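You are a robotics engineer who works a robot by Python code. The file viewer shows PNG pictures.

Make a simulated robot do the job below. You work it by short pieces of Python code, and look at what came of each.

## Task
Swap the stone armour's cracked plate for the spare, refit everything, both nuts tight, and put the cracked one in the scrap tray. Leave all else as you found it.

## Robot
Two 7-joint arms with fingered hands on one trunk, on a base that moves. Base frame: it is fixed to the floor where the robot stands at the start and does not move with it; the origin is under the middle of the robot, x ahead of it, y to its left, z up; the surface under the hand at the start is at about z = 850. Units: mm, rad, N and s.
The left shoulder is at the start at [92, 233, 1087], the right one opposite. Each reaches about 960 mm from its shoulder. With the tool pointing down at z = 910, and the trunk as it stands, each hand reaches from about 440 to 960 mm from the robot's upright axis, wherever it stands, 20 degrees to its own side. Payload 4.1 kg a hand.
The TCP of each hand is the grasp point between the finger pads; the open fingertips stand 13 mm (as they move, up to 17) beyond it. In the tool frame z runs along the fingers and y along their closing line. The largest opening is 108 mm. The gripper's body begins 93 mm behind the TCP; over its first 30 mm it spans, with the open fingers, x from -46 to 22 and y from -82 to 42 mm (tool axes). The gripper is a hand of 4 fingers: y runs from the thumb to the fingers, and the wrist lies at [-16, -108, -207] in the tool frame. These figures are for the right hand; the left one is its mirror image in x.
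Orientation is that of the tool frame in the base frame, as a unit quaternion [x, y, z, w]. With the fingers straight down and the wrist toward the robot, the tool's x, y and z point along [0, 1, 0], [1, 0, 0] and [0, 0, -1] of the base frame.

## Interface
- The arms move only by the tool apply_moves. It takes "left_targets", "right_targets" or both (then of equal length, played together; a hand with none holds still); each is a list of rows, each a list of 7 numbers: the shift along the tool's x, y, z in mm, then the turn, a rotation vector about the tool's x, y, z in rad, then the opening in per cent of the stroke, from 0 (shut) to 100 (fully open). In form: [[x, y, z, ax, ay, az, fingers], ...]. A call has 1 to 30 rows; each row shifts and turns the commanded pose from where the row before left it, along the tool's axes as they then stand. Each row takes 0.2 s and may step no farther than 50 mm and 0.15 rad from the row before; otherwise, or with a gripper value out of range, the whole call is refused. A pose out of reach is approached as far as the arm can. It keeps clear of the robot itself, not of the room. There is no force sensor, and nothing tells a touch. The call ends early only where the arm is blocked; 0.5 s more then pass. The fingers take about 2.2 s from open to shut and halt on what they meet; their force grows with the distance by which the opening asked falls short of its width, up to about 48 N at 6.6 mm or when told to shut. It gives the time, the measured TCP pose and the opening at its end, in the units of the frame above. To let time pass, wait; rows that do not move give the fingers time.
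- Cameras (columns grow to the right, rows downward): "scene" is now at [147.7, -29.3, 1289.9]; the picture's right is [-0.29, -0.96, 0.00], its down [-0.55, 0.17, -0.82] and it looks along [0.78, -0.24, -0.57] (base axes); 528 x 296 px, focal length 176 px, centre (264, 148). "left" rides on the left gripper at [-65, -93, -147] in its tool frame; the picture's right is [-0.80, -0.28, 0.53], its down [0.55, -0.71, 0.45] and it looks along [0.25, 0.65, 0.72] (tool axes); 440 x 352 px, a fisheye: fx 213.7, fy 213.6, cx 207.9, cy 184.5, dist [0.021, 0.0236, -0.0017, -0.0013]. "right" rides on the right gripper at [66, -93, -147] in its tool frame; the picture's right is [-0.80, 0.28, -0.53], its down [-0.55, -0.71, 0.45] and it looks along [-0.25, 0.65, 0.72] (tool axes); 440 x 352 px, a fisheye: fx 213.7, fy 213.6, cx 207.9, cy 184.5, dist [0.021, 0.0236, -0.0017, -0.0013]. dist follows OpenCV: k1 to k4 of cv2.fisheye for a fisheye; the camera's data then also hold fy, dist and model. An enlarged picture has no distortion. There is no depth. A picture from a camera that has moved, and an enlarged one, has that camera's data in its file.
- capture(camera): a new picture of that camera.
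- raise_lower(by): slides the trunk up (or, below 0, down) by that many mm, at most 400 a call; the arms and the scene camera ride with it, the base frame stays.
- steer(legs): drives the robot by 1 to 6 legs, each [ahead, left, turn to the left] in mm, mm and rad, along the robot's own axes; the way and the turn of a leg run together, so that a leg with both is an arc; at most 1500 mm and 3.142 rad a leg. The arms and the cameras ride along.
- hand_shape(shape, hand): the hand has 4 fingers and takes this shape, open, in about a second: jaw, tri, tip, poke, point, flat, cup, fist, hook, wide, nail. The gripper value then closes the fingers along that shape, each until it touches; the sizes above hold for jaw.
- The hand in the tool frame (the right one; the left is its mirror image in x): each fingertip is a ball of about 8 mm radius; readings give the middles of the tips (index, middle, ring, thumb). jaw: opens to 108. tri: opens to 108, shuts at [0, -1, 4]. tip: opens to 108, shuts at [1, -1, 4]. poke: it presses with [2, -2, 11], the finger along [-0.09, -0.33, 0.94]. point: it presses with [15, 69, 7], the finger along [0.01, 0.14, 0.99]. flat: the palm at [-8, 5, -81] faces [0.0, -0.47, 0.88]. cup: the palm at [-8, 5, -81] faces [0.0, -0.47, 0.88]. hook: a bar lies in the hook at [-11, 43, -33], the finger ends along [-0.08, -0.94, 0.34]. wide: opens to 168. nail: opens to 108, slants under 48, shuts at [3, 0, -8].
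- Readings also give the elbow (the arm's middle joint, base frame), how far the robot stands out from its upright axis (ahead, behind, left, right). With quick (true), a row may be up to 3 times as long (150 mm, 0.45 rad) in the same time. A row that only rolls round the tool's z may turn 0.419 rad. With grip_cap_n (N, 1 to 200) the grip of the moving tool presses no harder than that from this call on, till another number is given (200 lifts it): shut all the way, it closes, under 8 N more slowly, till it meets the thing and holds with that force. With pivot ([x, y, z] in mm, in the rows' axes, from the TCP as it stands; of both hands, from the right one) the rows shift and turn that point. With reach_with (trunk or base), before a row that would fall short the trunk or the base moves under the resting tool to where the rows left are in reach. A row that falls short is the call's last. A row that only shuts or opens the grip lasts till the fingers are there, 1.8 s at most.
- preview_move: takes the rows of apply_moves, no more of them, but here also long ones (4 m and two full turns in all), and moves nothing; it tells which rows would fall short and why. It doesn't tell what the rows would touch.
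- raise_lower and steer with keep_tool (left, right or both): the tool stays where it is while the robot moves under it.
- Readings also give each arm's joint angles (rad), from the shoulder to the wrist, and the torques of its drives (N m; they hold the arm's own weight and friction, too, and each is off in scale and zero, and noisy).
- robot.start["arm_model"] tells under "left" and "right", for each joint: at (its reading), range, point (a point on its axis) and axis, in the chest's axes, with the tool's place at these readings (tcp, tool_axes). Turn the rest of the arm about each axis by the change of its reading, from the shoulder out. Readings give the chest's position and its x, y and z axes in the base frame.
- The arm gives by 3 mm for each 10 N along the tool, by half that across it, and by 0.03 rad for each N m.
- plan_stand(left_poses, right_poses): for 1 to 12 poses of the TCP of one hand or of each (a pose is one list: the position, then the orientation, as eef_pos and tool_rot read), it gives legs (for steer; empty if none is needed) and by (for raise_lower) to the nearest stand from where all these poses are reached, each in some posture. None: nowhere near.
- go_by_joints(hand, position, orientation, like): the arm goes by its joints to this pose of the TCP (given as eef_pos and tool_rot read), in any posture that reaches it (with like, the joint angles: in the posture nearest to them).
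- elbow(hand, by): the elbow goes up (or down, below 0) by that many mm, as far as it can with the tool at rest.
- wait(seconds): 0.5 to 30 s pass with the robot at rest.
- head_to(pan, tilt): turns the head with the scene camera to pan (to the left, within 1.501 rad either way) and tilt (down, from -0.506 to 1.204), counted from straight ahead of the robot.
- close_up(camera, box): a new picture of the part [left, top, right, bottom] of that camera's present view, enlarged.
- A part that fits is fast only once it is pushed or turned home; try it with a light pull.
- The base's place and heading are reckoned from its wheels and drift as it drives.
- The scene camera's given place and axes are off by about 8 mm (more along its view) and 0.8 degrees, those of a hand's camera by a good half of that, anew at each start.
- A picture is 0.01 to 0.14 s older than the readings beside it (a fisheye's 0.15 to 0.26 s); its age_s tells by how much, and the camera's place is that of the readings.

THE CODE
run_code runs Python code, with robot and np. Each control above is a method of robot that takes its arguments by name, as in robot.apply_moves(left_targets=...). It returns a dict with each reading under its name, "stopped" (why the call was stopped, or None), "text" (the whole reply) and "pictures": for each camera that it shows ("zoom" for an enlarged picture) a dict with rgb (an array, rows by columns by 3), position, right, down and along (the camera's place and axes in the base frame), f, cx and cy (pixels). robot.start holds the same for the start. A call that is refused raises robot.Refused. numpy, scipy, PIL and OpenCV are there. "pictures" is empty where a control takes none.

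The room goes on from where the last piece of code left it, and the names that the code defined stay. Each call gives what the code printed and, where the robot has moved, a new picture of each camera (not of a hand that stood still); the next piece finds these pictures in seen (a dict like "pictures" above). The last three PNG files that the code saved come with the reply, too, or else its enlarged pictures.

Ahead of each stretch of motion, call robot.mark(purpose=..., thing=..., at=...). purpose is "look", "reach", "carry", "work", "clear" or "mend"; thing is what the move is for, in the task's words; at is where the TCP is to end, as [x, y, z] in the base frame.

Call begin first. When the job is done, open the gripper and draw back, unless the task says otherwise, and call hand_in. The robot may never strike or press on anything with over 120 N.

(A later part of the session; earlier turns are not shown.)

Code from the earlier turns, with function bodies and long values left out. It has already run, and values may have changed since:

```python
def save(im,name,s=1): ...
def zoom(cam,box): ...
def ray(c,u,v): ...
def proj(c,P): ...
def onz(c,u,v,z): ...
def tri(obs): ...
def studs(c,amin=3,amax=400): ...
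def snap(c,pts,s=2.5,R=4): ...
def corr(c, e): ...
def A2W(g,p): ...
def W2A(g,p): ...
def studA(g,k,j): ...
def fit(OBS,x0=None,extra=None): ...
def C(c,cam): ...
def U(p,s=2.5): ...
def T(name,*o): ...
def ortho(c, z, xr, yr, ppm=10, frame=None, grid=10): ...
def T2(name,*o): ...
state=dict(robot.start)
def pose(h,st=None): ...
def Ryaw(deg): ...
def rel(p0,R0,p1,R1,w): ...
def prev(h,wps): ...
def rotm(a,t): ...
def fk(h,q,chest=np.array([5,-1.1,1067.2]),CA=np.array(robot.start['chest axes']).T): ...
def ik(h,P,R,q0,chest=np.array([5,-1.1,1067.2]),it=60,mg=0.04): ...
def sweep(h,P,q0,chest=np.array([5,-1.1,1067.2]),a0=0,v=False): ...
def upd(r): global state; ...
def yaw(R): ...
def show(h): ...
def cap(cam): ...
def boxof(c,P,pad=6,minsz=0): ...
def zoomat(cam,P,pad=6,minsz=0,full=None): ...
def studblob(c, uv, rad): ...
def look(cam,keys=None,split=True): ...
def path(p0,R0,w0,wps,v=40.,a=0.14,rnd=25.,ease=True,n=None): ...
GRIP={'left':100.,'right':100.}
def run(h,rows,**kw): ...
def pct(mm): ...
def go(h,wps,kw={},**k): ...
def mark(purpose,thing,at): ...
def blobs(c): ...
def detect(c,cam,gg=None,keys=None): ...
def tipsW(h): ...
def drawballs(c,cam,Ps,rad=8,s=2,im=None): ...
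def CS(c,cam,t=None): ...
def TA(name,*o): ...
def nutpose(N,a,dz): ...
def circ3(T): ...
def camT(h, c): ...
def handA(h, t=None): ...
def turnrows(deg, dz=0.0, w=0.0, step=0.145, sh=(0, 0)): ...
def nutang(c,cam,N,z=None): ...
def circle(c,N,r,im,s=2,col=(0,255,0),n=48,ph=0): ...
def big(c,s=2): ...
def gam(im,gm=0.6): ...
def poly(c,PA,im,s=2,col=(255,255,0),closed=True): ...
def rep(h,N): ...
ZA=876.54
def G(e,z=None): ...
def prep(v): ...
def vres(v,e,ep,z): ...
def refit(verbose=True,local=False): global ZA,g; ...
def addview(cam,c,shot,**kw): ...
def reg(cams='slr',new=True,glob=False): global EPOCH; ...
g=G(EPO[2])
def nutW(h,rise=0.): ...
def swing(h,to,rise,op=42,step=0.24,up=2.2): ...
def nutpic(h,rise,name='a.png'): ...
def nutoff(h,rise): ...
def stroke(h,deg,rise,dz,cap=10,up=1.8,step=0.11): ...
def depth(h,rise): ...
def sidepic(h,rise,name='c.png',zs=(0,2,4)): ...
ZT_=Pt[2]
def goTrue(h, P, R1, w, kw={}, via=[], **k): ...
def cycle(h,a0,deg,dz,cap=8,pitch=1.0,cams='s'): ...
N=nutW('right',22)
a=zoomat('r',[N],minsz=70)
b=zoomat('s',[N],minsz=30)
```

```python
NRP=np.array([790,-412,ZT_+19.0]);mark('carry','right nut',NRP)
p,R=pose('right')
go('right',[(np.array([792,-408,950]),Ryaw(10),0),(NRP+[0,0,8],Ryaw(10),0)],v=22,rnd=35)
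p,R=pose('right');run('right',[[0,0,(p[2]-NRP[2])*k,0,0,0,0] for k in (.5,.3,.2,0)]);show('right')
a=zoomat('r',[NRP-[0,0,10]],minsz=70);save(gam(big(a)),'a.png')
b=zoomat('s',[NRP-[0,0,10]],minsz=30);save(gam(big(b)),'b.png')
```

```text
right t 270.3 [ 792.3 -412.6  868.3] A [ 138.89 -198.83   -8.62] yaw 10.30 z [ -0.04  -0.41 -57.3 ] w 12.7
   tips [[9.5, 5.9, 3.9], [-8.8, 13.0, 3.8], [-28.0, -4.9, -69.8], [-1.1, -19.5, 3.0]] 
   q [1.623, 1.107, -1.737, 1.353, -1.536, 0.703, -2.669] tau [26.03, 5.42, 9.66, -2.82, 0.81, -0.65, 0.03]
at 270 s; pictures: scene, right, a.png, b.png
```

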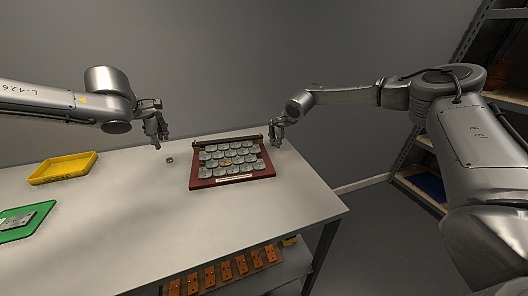

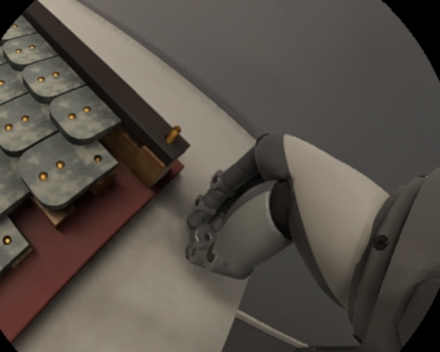

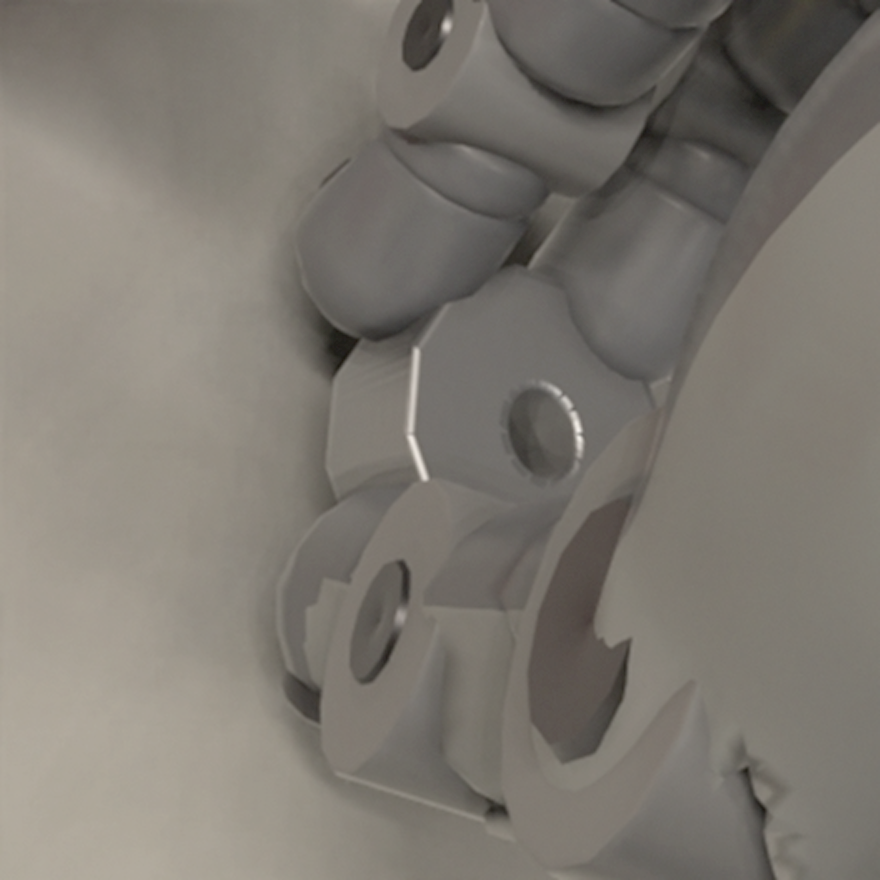

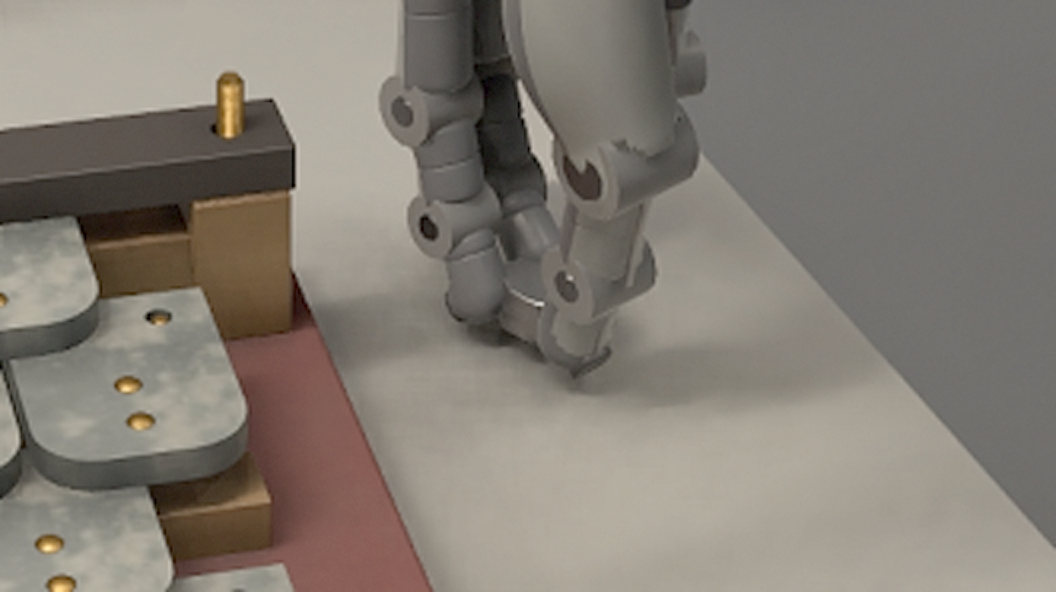

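```python
run('right',[[0,0,1.5,0,0,0,0]])
PK=np.array([715,-425,945.]);mark('clear','right nut',PK)
run('right',[[0,0,0,0,0,0,pct(42)]])
a=zoomat('r',[NRP-[0,0,10]],minsz=70);save(gam(big(a)),'a.png')
p,R=pose('right');go('right',[(p+[0,0,40],R,pct(42)),(PK,Ryaw(18),pct(42))],v=30);show('right')
upd(robot.wait(seconds=0.5))
o=reg('slr')
b=zoomat('s',[nutW('right'),nutW('left'),A2W(g,(0,0,0))],pad=8);save(gam(big(b,2.4)),'b.png')
```

```text
right t 274.1 [ 716.8 -424.3  944.1] A [  64.08 -214.34   67.18] yaw 17.57 z [  0.11   0.34 -57.3 ] w 42.1
   tips [[10.1, 28.7, 4.0], [-8.1, 29.2, 4.0], [-27.0, -8.8, -60.5], [-2.3, -29.8, 3.2]] 
   q [1.712, 1.332, -1.686, 1.606, -1.45, 0.784, -2.798] tau [21.28, 3.73, 10.22, -2.84, 0.79, -0.79, 0.01]
board [ 663.87 -207.03   -2.87] {'s': 34, 'l': 21, 'r': 34}
at 275 s; pictures: scene, right, a.png, b.png
```

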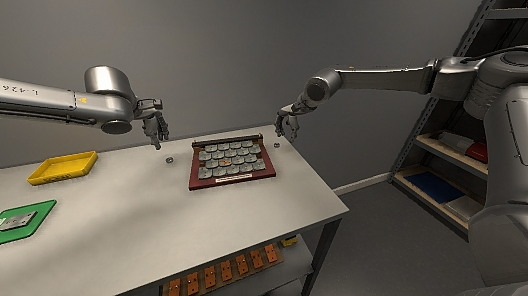

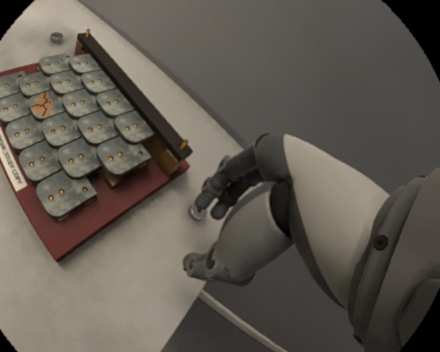

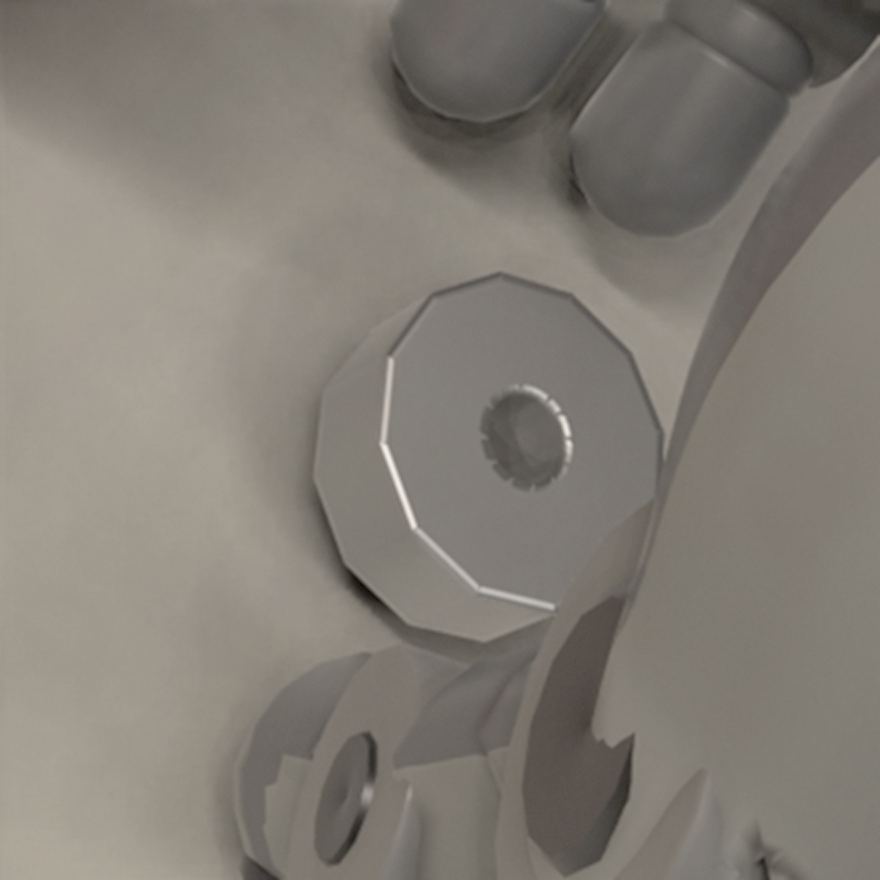

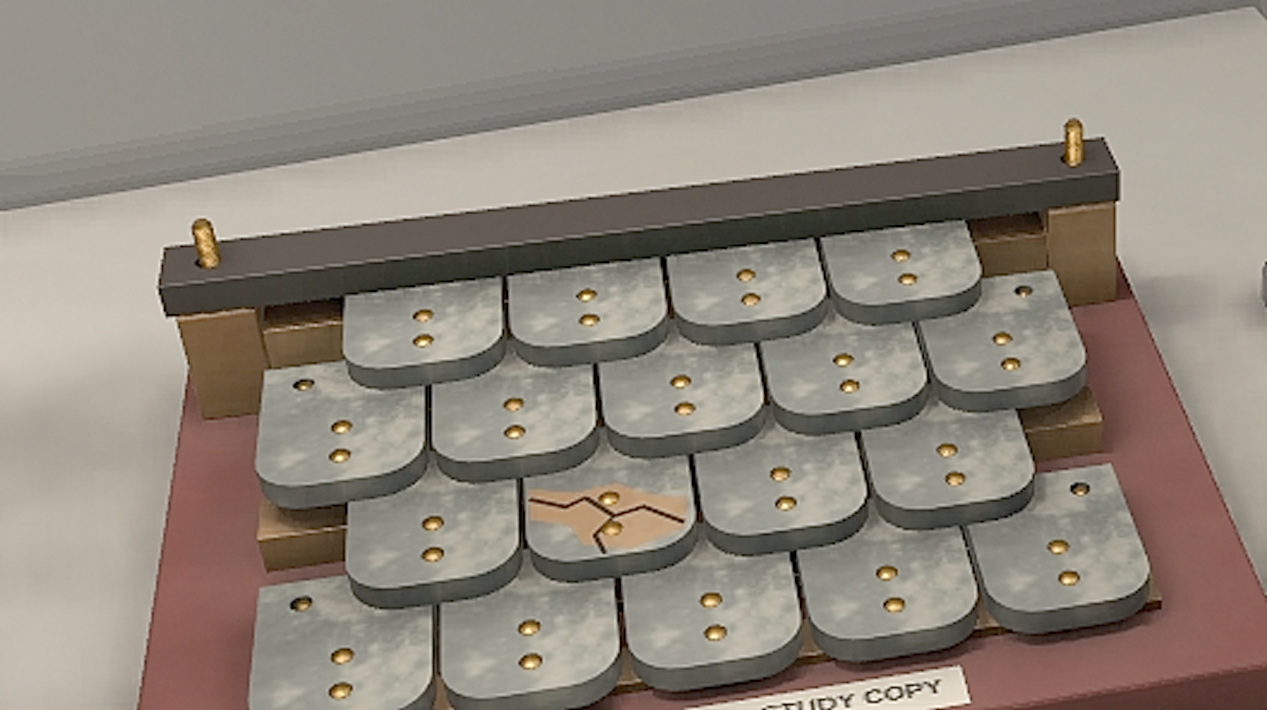

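```python
def RA_(d=0.):return Ryaw(np.degrees(g[3])+d)
def settle(h,n=2):return [[0,0,0,0,0,0,GRIP[h]]]*n
def goS(h,wps,true=False,hold=2,kw={},**k):
    p,R=handA(h) if true else pose(h);rows=path(p,R,GRIP[h],wps,**k);rows+=[[0,0,0,0,0,0,rows[-1][6]]]*hold;return run(h,rows,**kw)
def repA(h):
    p,R=handA(h);pa=W2A(g,p);print('true A',pa,'yaw rel %.2f'%(yaw(R)-np.degrees(g[3])),'tilt',R.apply([0,0,1])[:2]*57.3,'| read A',W2A(g,pose(h)[0]),'w',state[h+'_width'],'tau',state[h+'_joint torques']);return pa
P=A2W(g,(139.2,0,62));mark('reach','bar',P)
goS('left',[(P+[-8,40,22],RA_(),pct(42)),(P,RA_(),pct(42))],rnd=40)
reg('slr',glob=True);repA('left');show('left')
a=zoomat('l',[A2W(g,(139,0,35))],minsz=130);save(gam(drawballs(a,'l',tipsW('left'))),'a.png')
c=zoomat('r',[A2W(g,(139,0,45))],minsz=60);save(gam(drawballs(c,'r',tipsW('left'))),'b.png')
```

```text
[[ 1.82  1.49  3.92  0.46 -0.2  -0.39]
 [ 4.67 -3.94 -0.8   0.25 -0.43 -0.46]
 [-2.3   2.58  5.65 -0.13 -0.23 -0.09]] z 877.3684314683768 sd 1.8404261947234601 [0.67 0.7  0.12] rms 0.47005244504213095
  epoch 52 [ 664.36 -207.75   -2.88]
  epoch 53 [ 664.1  -207.66   -2.87]
  epoch 54 [ 664.26 -207.66   -2.85]
  epoch 55 [ 664.75 -208.56   -2.88]
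   ('l', 277.0) [-0.46 -0.13 -0.27  0.01 -0.05  0.08]
   ('r', 277.0) [-0.41  0.55 -0.68  0.21  0.   -0.02]
   ('s', 277.0) [-0.14 -0.16  0.99  0.04 -0.06  0.04]
board [ 664.75 -208.56   -2.88] {'s': 34, 'l': 24, 'r': 34}
true A [139.7   -0.96  61.94] yaw rel -0.24 tilt [0.1  0.16] | read A [139.59  -1.34  61.33] w 40.9 tau [25.97, 9.79, 7.88, -4.9, -1.53, 0.24, 0.05]
left t 277.0 [ 804.1 -216.9  938.7] A [139.59  -1.34  61.33] yaw -3.08 z [  0.08   0.08 -57.3 ] w 40.9
   tips [[-10.1, 27.6, 4.6], [9.1, 29.1, 4.7], [26.9, -7.6, -59.9], [1.8, -29.0, 2.5]] 
   q [1.991, 0.456, -1.92, 1.442, 1.41, -0.899, 1.491] tau [25.97, 9.79, 7.88, -4.9, -1.53, 0.24, 0.05]
at 277 s; pictures: scene, left, a.png, b.png
```

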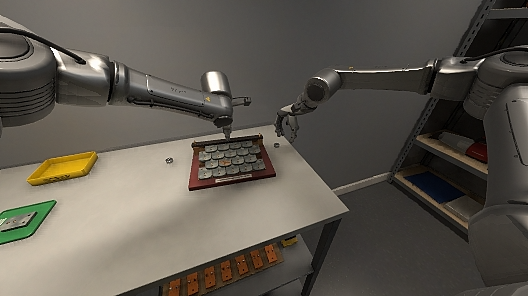

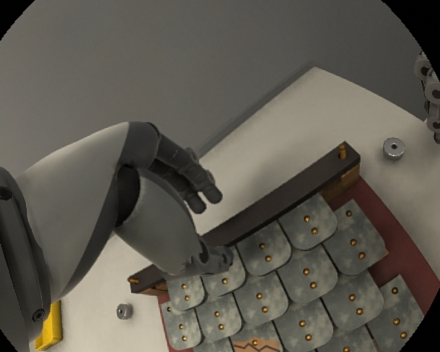

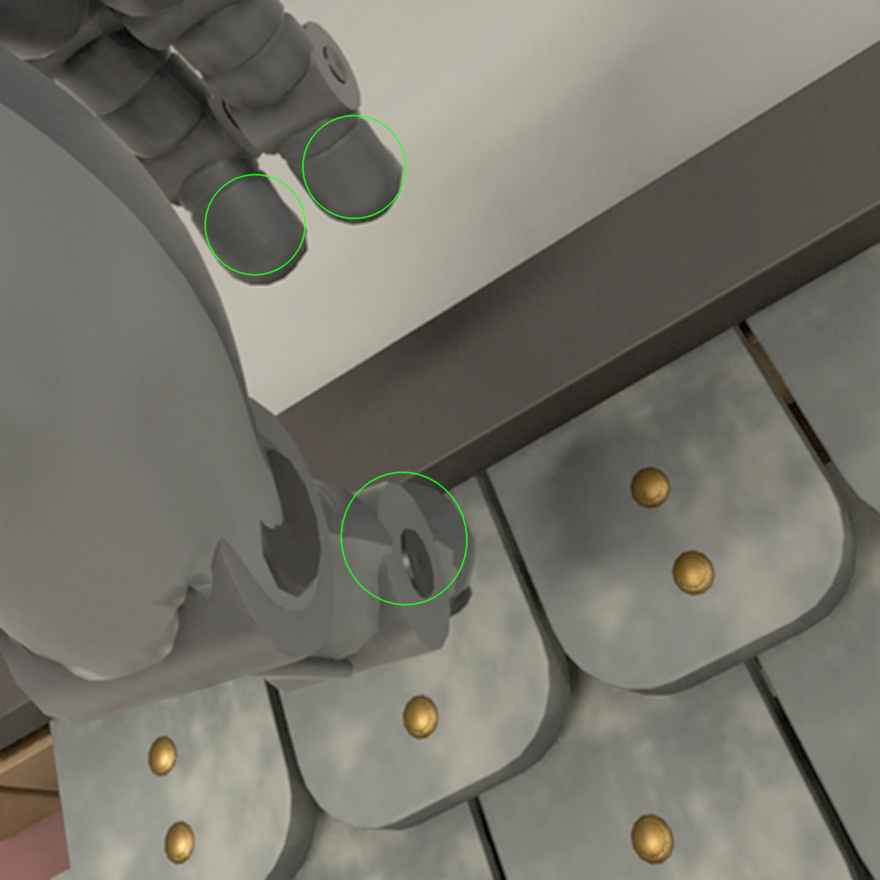

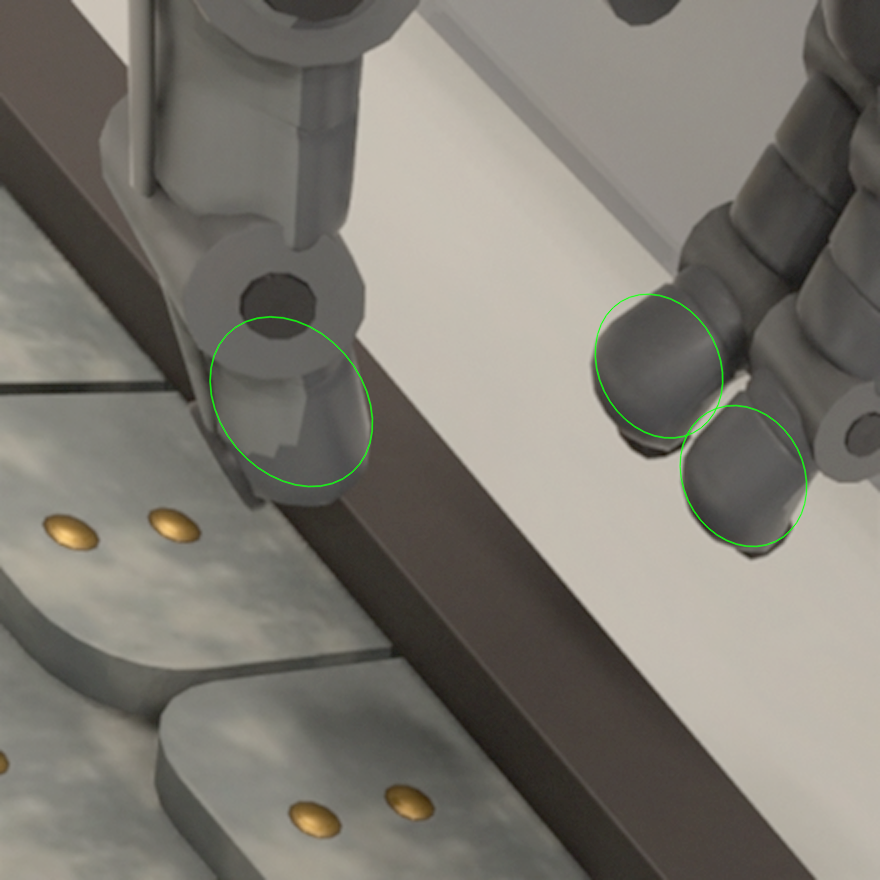

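```python
P=A2W(g,(139.2,0,37.0));mark('reach','bar',P)
goS('left',[(P,RA_(),pct(36))],true=True,v=10,hold=1)
reg('sl');repA('left')
run('left',[[0,0,0,0,0,0,0],[0,0,0,0,0,0,0]],grip_cap_n=14)
reg('slr');repA('left');show('left')
a=zoomat('l',[A2W(g,(139,0,35))],minsz=100);save(gam(big(a)),'a.png')
c=zoomat('r',[A2W(g,(139,0,32))],minsz=44);save(gam(big(c)),'b.png')
```

```text
board [ 664.47 -207.74   -2.81] {'s': 34, 'l': 25}
true A [137.4    0.18  38.63] yaw rel -0.23 tilt [ 0.16 -0.03] | read A [137.78   0.18  39.43] w 35.1 tau [23.61, 7.05, 6.96, -3.6, -0.89, 0.13, 0.01]
board [ 664.64 -207.95   -2.92] {'s': 34, 'l': 26, 'r': 34}
true A [137.2    0.06  39.19] yaw rel -0.17 tilt [0.13 0.  ] | read A [137.32   0.45  39.53] w 16.5 tau [23.44, 7.92, 6.51, -3.45, -1.11, 0.3, 0.14]
left t 280.2 [ 801.8 -214.5  916.9] A [137.32   0.45  39.53] yaw -3.08 z [  0.08   0.08 -57.3 ] w 16.5
   tips [[-9.0, 15.3, 4.1], [9.3, 15.7, 4.5], [27.1, -7.9, -62.8], [-0.2, -16.2, 3.5]] 
   q [1.958, 0.449, -1.93, 1.449, 1.365, -0.885, 1.525] tau [23.44, 7.92, 6.51, -3.45, -1.11, 0.3, 0.14]
at 280 s; pictures: scene, left, a.png, b.png
```

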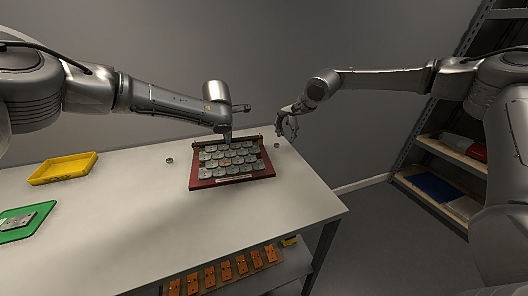

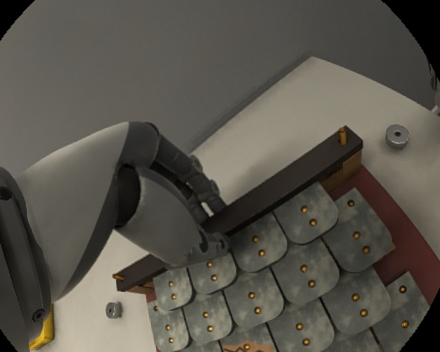

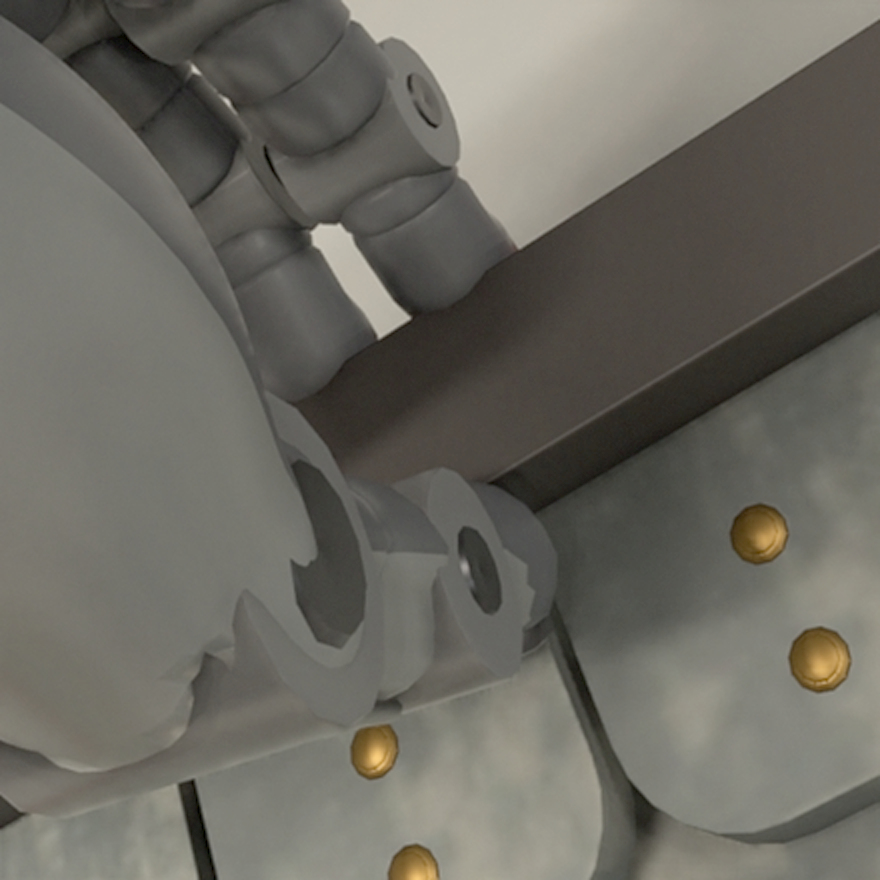

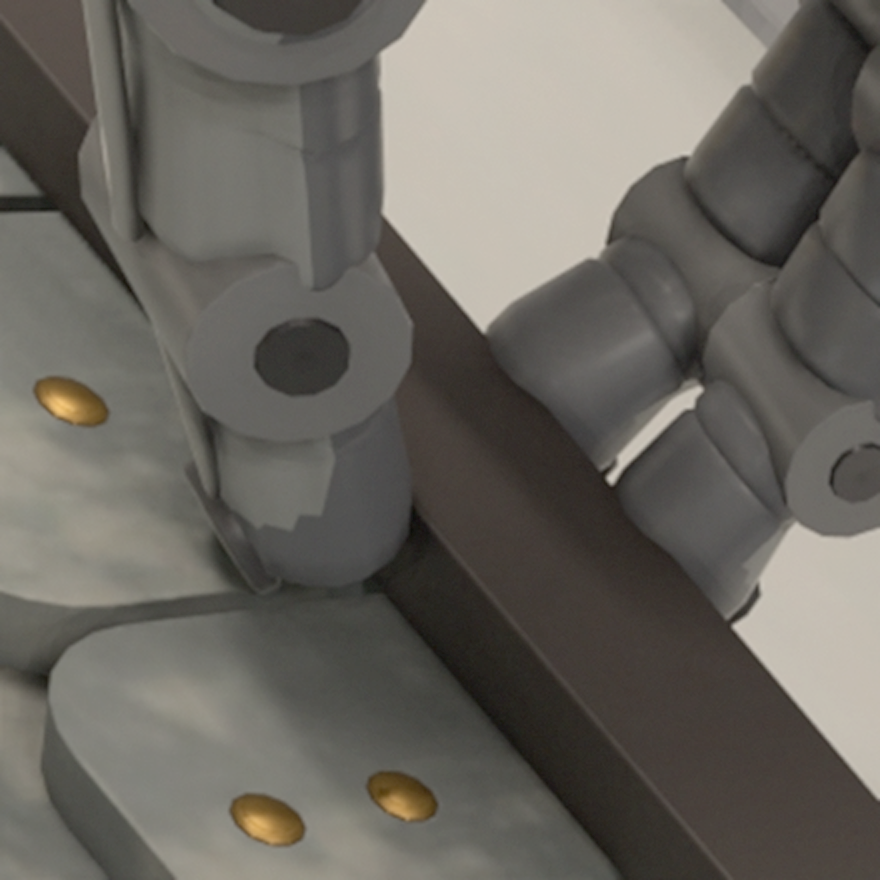

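```python
BAR0=W2A(g,handA('left')[0])
mark('carry','bar',pose('left')[0]+[0,0,22])
run('left',[[0,0,-d,0,0,0,0] for d in (2,3,3,3,4,4,3,0)])
reg('slr');repA('left');show('left')
b=zoomat('s',[nutW('right',10),nutW('left',10),A2W(g,(60,0,0))],pad=8);save(gam(big(b,2.4)),'b.png')
a=zoomat('l',[A2W(g,(139,0,55))],minsz=100);save(gam(big(a)),'a.png')
```

```text
board [ 664.57 -207.69   -2.87] {'s': 34, 'l': 26, 'r': 34}
true A [139.79  -0.2   59.02] yaw rel -0.33 tilt [0.31 0.01] | read A [139.1    0.25  58.83] w 15.6 tau [26.52, 10.02, 7.38, -5.37, -1.62, -0.1, 0.04]
left t 282.3 [ 803.5 -214.4  936.2] A [139.1    0.25  58.83] yaw -3.08 z [  0.16  -0.   -57.3 ] w 15.6
   tips [[-9.0, 15.3, 4.1], [9.0, 15.8, 3.6], [26.6, -3.7, -70.6], [-0.2, -16.2, 3.5]] 
   q [1.99, 0.459, -1.925, 1.449, 1.407, -0.894, 1.496] tau [26.52, 10.02, 7.38, -5.37, -1.62, -0.1, 0.04]
at 282 s; pictures: scene, left, b.png, a.png
```

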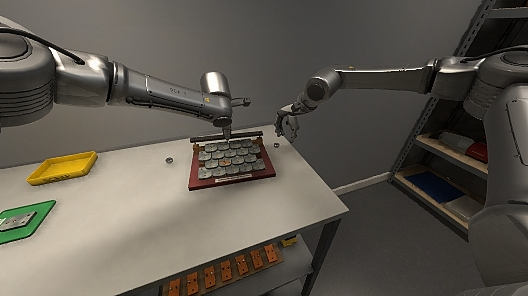

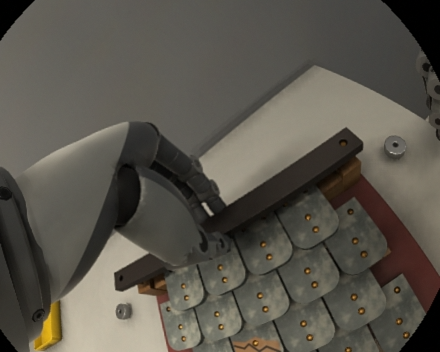

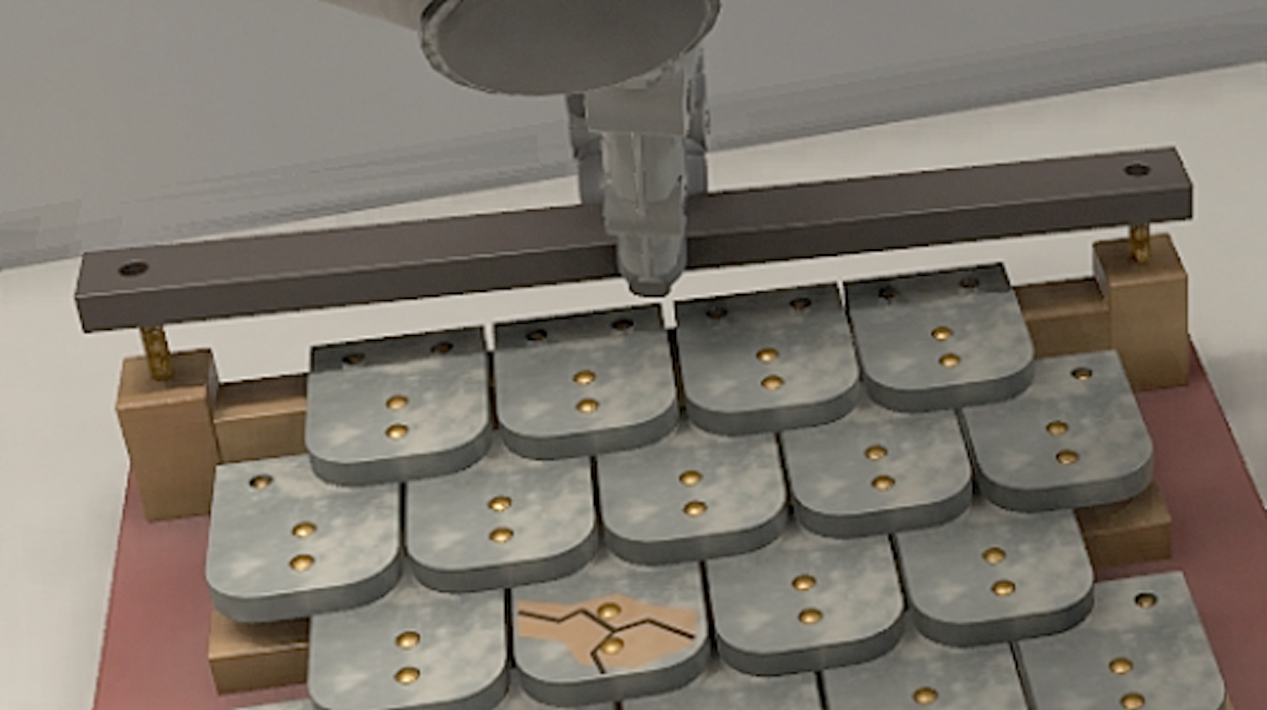

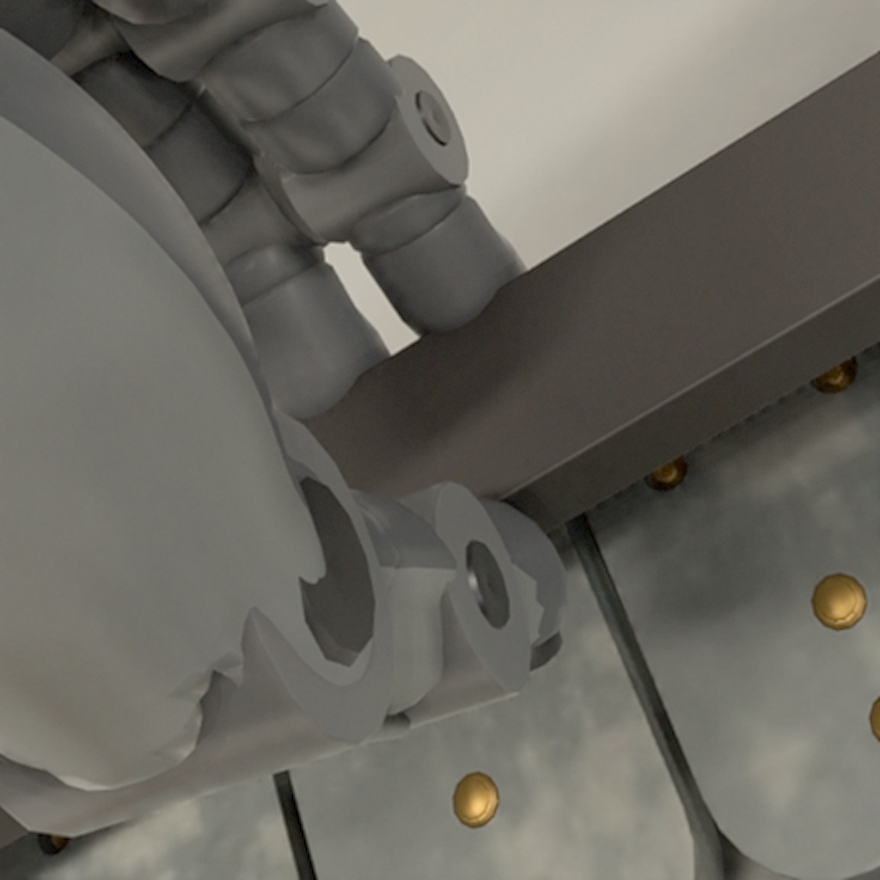

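```python
ZT_=ZA-28.8
p,R=pose('left');BARP=np.array([565,-180,ZT_+14.3]);mark('carry','bar',BARP)
wps=[(p+[0,0,24],R,0),(np.array([575,-180,945]),R,0),(BARP+[0,0,12],R,0)]
rows=path(p,R,0,[(p+[0,0,9],R,0)],v=6,ease=False)+path(p+[0,0,9],R,0,wps,v=28,rnd=25)
print(robot.preview_move(left_targets=rows)['text'])
run('left',rows);show('left')
p,R=pose('left');run('left',[[0,0,(p[2]-BARP[2]+0.5)*k,0,0,0,0] for k in (.4,.35,.25,0)]);show('left')
b=zoomat('s',[BARP+[0,150,-10],BARP+[0,-150,-10]],pad=8);save(gam(big(b,2.4)),'b.png')
a=zoomat('l',[BARP],minsz=100);save(gam(big(a)),'a.png')
```

```text
every row is in reach
left fingertips at the last pose, as now bent (base frame): [[577.0, -191.0, 872.0], [579.0, -173.0, 872.0], [560.0, -154.0, 947.0], [546.0, -181.0, 873.0]]
left t 285.8 [ 563.5 -181.8  876.5] A [-102.23   20.79   -0.87] yaw -2.59 z [ -0.01  -0.32 -57.3 ] w 13.0
   tips [[-9.5, 14.5, 2.8], [10.0, 14.8, 4.0], [26.6, -3.7, -70.6], [0.7, -15.9, 2.9]] 
   q [2.063, 0.625, -1.986, 2.316, 0.967, -1.124, 2.281] tau [20.72, 7.2, 7.6, -2.1, -1.49, -0.36, 0.03]
left t 287.1 [ 562.8 -181.6  863. ] A [-102.94   20.96  -14.37] yaw -2.43 z [  0.15  -0.49 -57.3 ] w 14.4
   tips [[-9.5, 14.5, 2.8], [10.0, 15.4, 3.8], [26.6, -3.7, -70.6], [0.7, -15.9, 2.9]] 
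   q [2.033, 0.614, -1.997, 2.313, 0.929, -1.134, 2.299] tau [20.02, 6.78, 6.48, -1.49, -1.1, -0.42, -0.03]
at 287 s; pictures: scene, left, b.png, a.png
```

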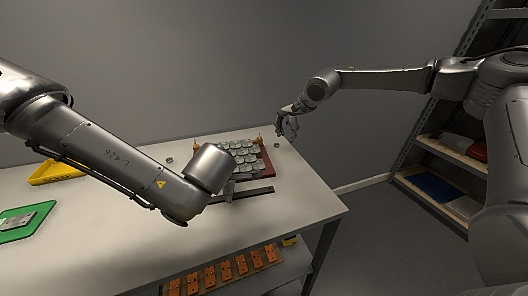

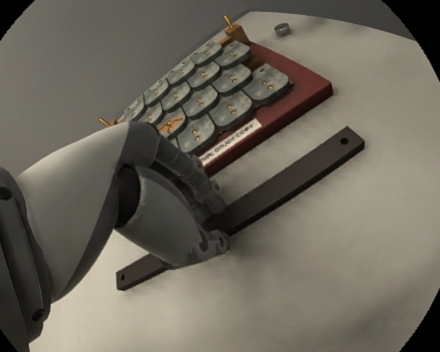

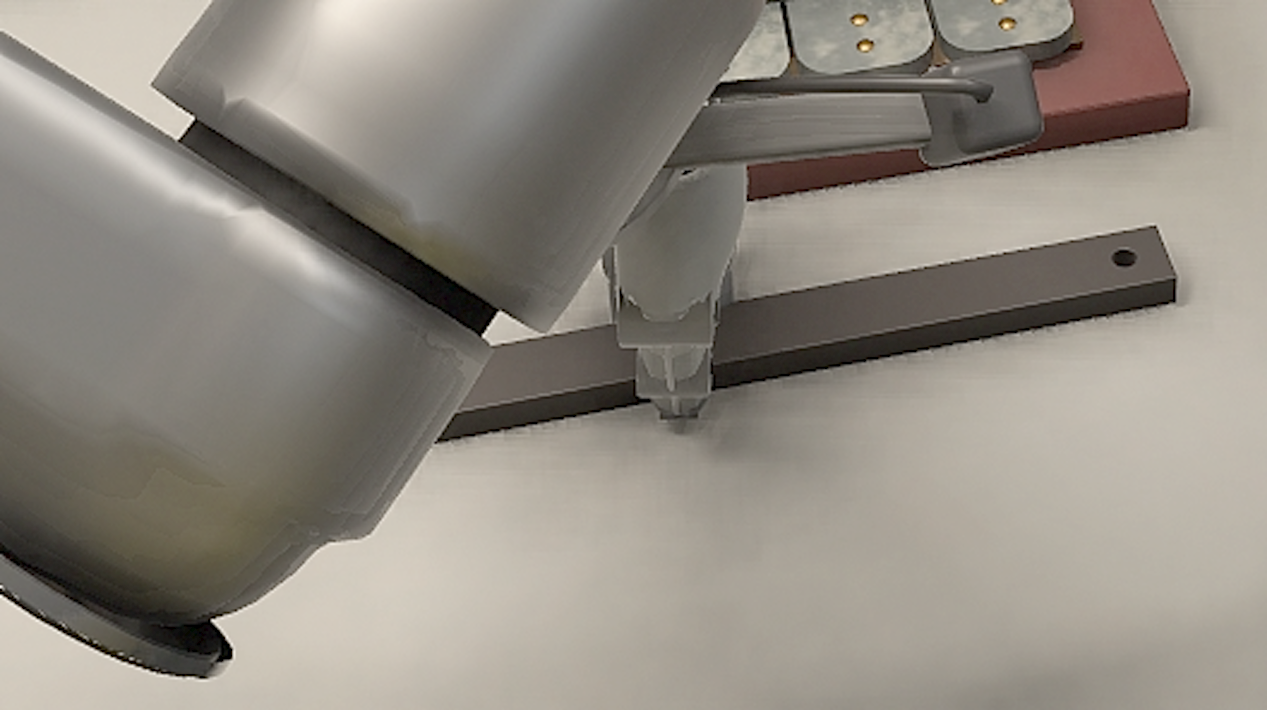

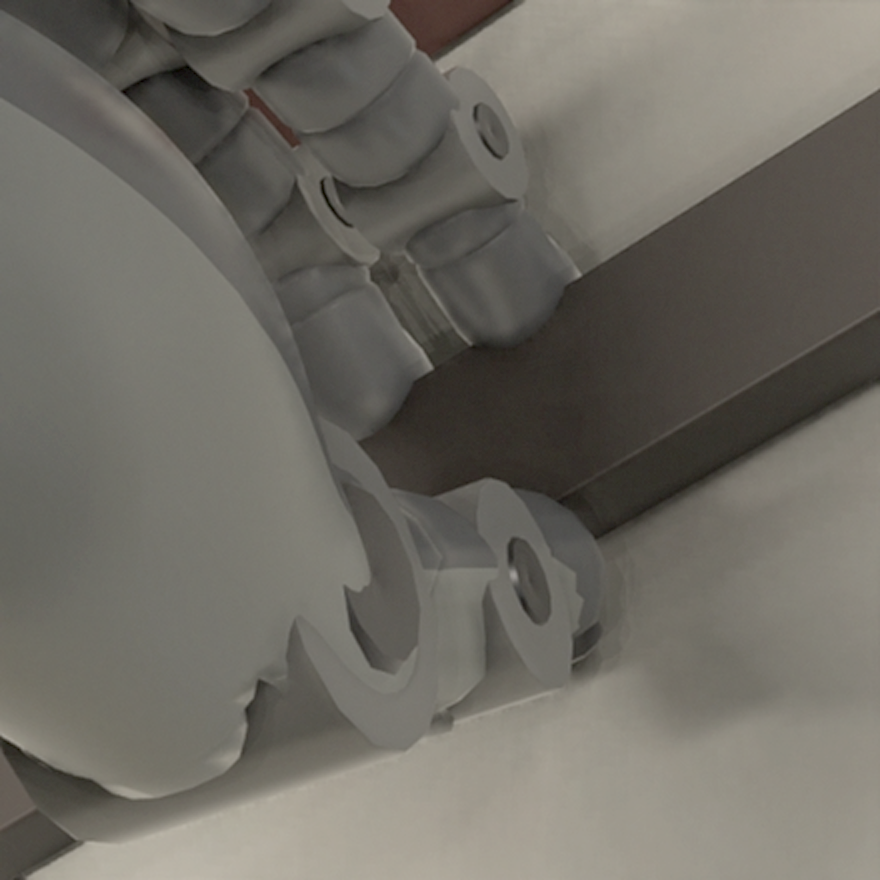

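```python
def plateC(k):  # centre of the plate's top face, armour frame
    return studA(g,k,0)+[4.7,0,-0.4]
mark('clear','bar',pose('left')[0]+[0,0,40])
run('left',[[0,0,0,0,0,0,pct(36)]])
p,R=pose('left');k=(3,0);P=A2W(g,plateC(k)+[0,0,26]);mark('reach','top-row plate 1',P)
goS('left',[(p+[0,0,50],R,pct(40)),(P+[-40,0,28],RA_(),pct(66)),(P+[0,0,12],RA_(),pct(70)),(P,RA_(),pct(70))],rnd=35)
reg('slr');repA('left');print(plateC(k));show('left')
a=zoomat('l',[A2W(g,plateC(k))],minsz=130);save(gam(drawballs(a,'l',tipsW('left')),.8),'a.png')
c=zoomat('r',[A2W(g,plateC(k)+[0,0,10])],minsz=56);save(gam(drawballs(c,'r',tipsW('left')),.8),'b.png')
```

```text
board [ 664.33 -209.19   -3.08] {'s': 34, 'l': 31, 'r': 34}
true A [120.48  71.35  49.68] yaw rel -0.24 tilt [0.08 0.06] | read A [120.64  70.67  48.03] w 68.5 tau [25.55, 7.42, 8.07, -4.94, -1.51, 0.14, 0.12]
[118.7   69.    23.66]
left t 291.3 [ 788.6 -145.1  925.4] A [120.64  70.67  48.03] yaw -3.08 z [  0.     0.16 -57.3 ] w 68.5
   tips [[-8.3, 43.2, 3.7], [9.2, 42.9, 3.3], [27.8, -7.6, -59.7], [5.2, -42.5, 3.7]] 
   q [2.0, 0.618, -2.002, 1.642, 1.312, -0.833, 1.567] tau [25.55, 7.42, 8.07, -4.94, -1.51, 0.14, 0.12]
at 291 s; pictures: scene, left, a.png, b.png
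```

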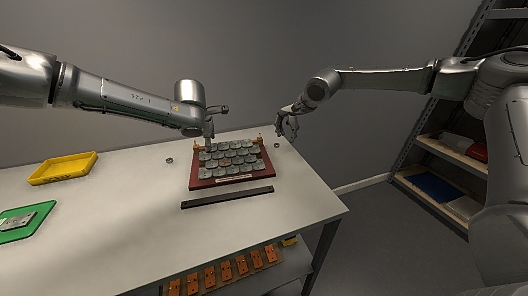

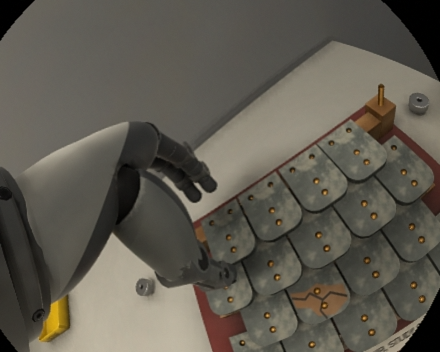

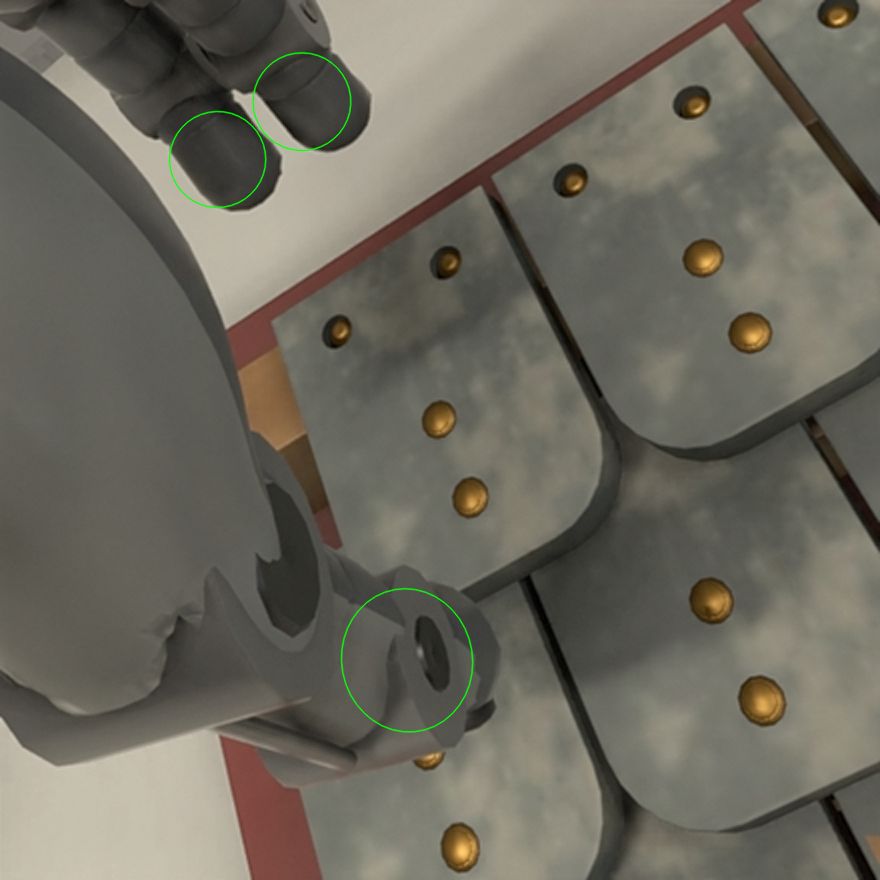

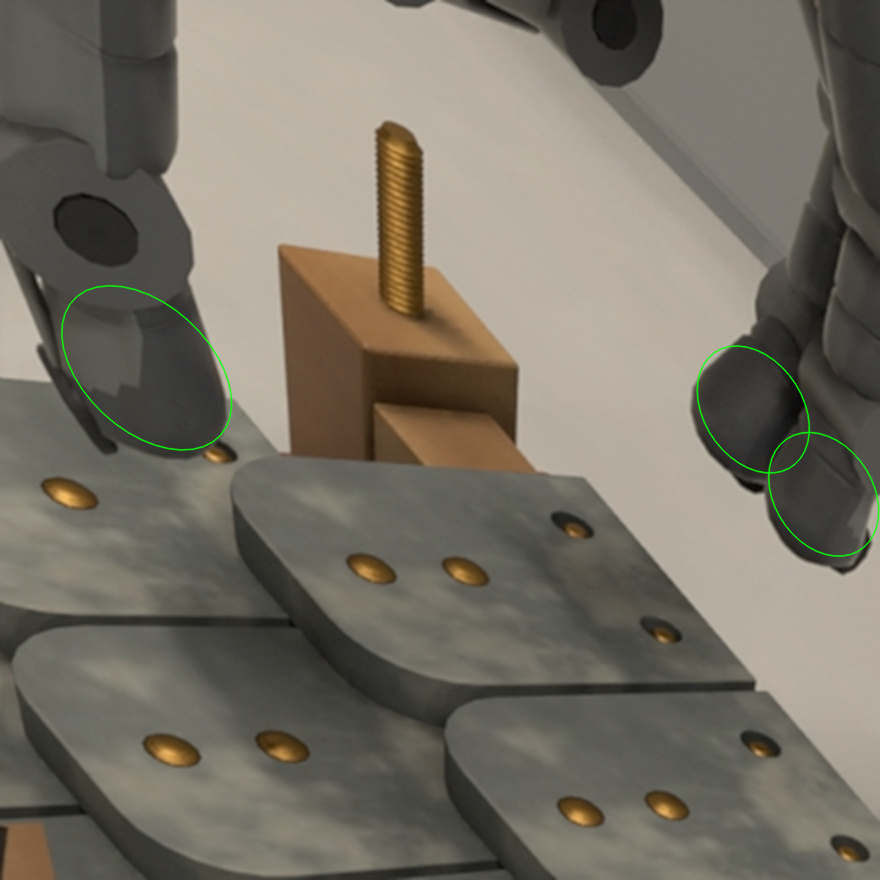

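```python
PC=plateC(k);P=A2W(g,PC+[0,-1,2.6]);mark('reach','top-row plate 1',P)
goS('left',[(P+[0,0,12],RA_(),pct(64)),(P,RA_(),pct(64))],true=True,v=7,hold=2)
reg('slr');repA('left');show('left')
a=zoomat('l',[A2W(g,PC)],minsz=110);save(gam(drawballs(a,'l',tipsW('left')),.8),'a.png')
c=zoomat('r',[A2W(g,PC+[0,0,0])],minsz=50);save(gam(drawballs(c,'r',tipsW('left')),.8),'b.png')
b=zoomat('s',[A2W(g,PC+[0,0,0])],minsz=24);save(gam(big(b),.8),'c.png')
```

```text
board [ 663.88 -208.5    -2.98] {'s': 32, 'l': 30, 'r': 34}
true A [120.06  67.45  30.43] yaw rel -0.26 tilt [-0.56  0.01] | read A [119.89  67.13  30.23] w 63.6 tau [19.45, 4.49, 4.85, -1.93, -0.36, -0.07, -0.11]
left t 292.8 [ 787.1 -147.7  907.6] A [119.89  67.13  30.23] yaw -3.08 z [ -0.64   0.18 -57.3 ] w 63.6
   tips [[-8.6, 40.5, 4.0], [8.6, 39.9, 3.9], [26.8, -7.7, -58.7], [3.8, -39.1, 3.2]] 
   q [1.97, 0.602, -2.002, 1.637, 1.283, -0.829, 1.592] tau [19.45, 4.49, 4.85, -1.93, -0.36, -0.07, -0.11]
at 293 s; pictures: scene, left, a.png, b.png, c.png
```

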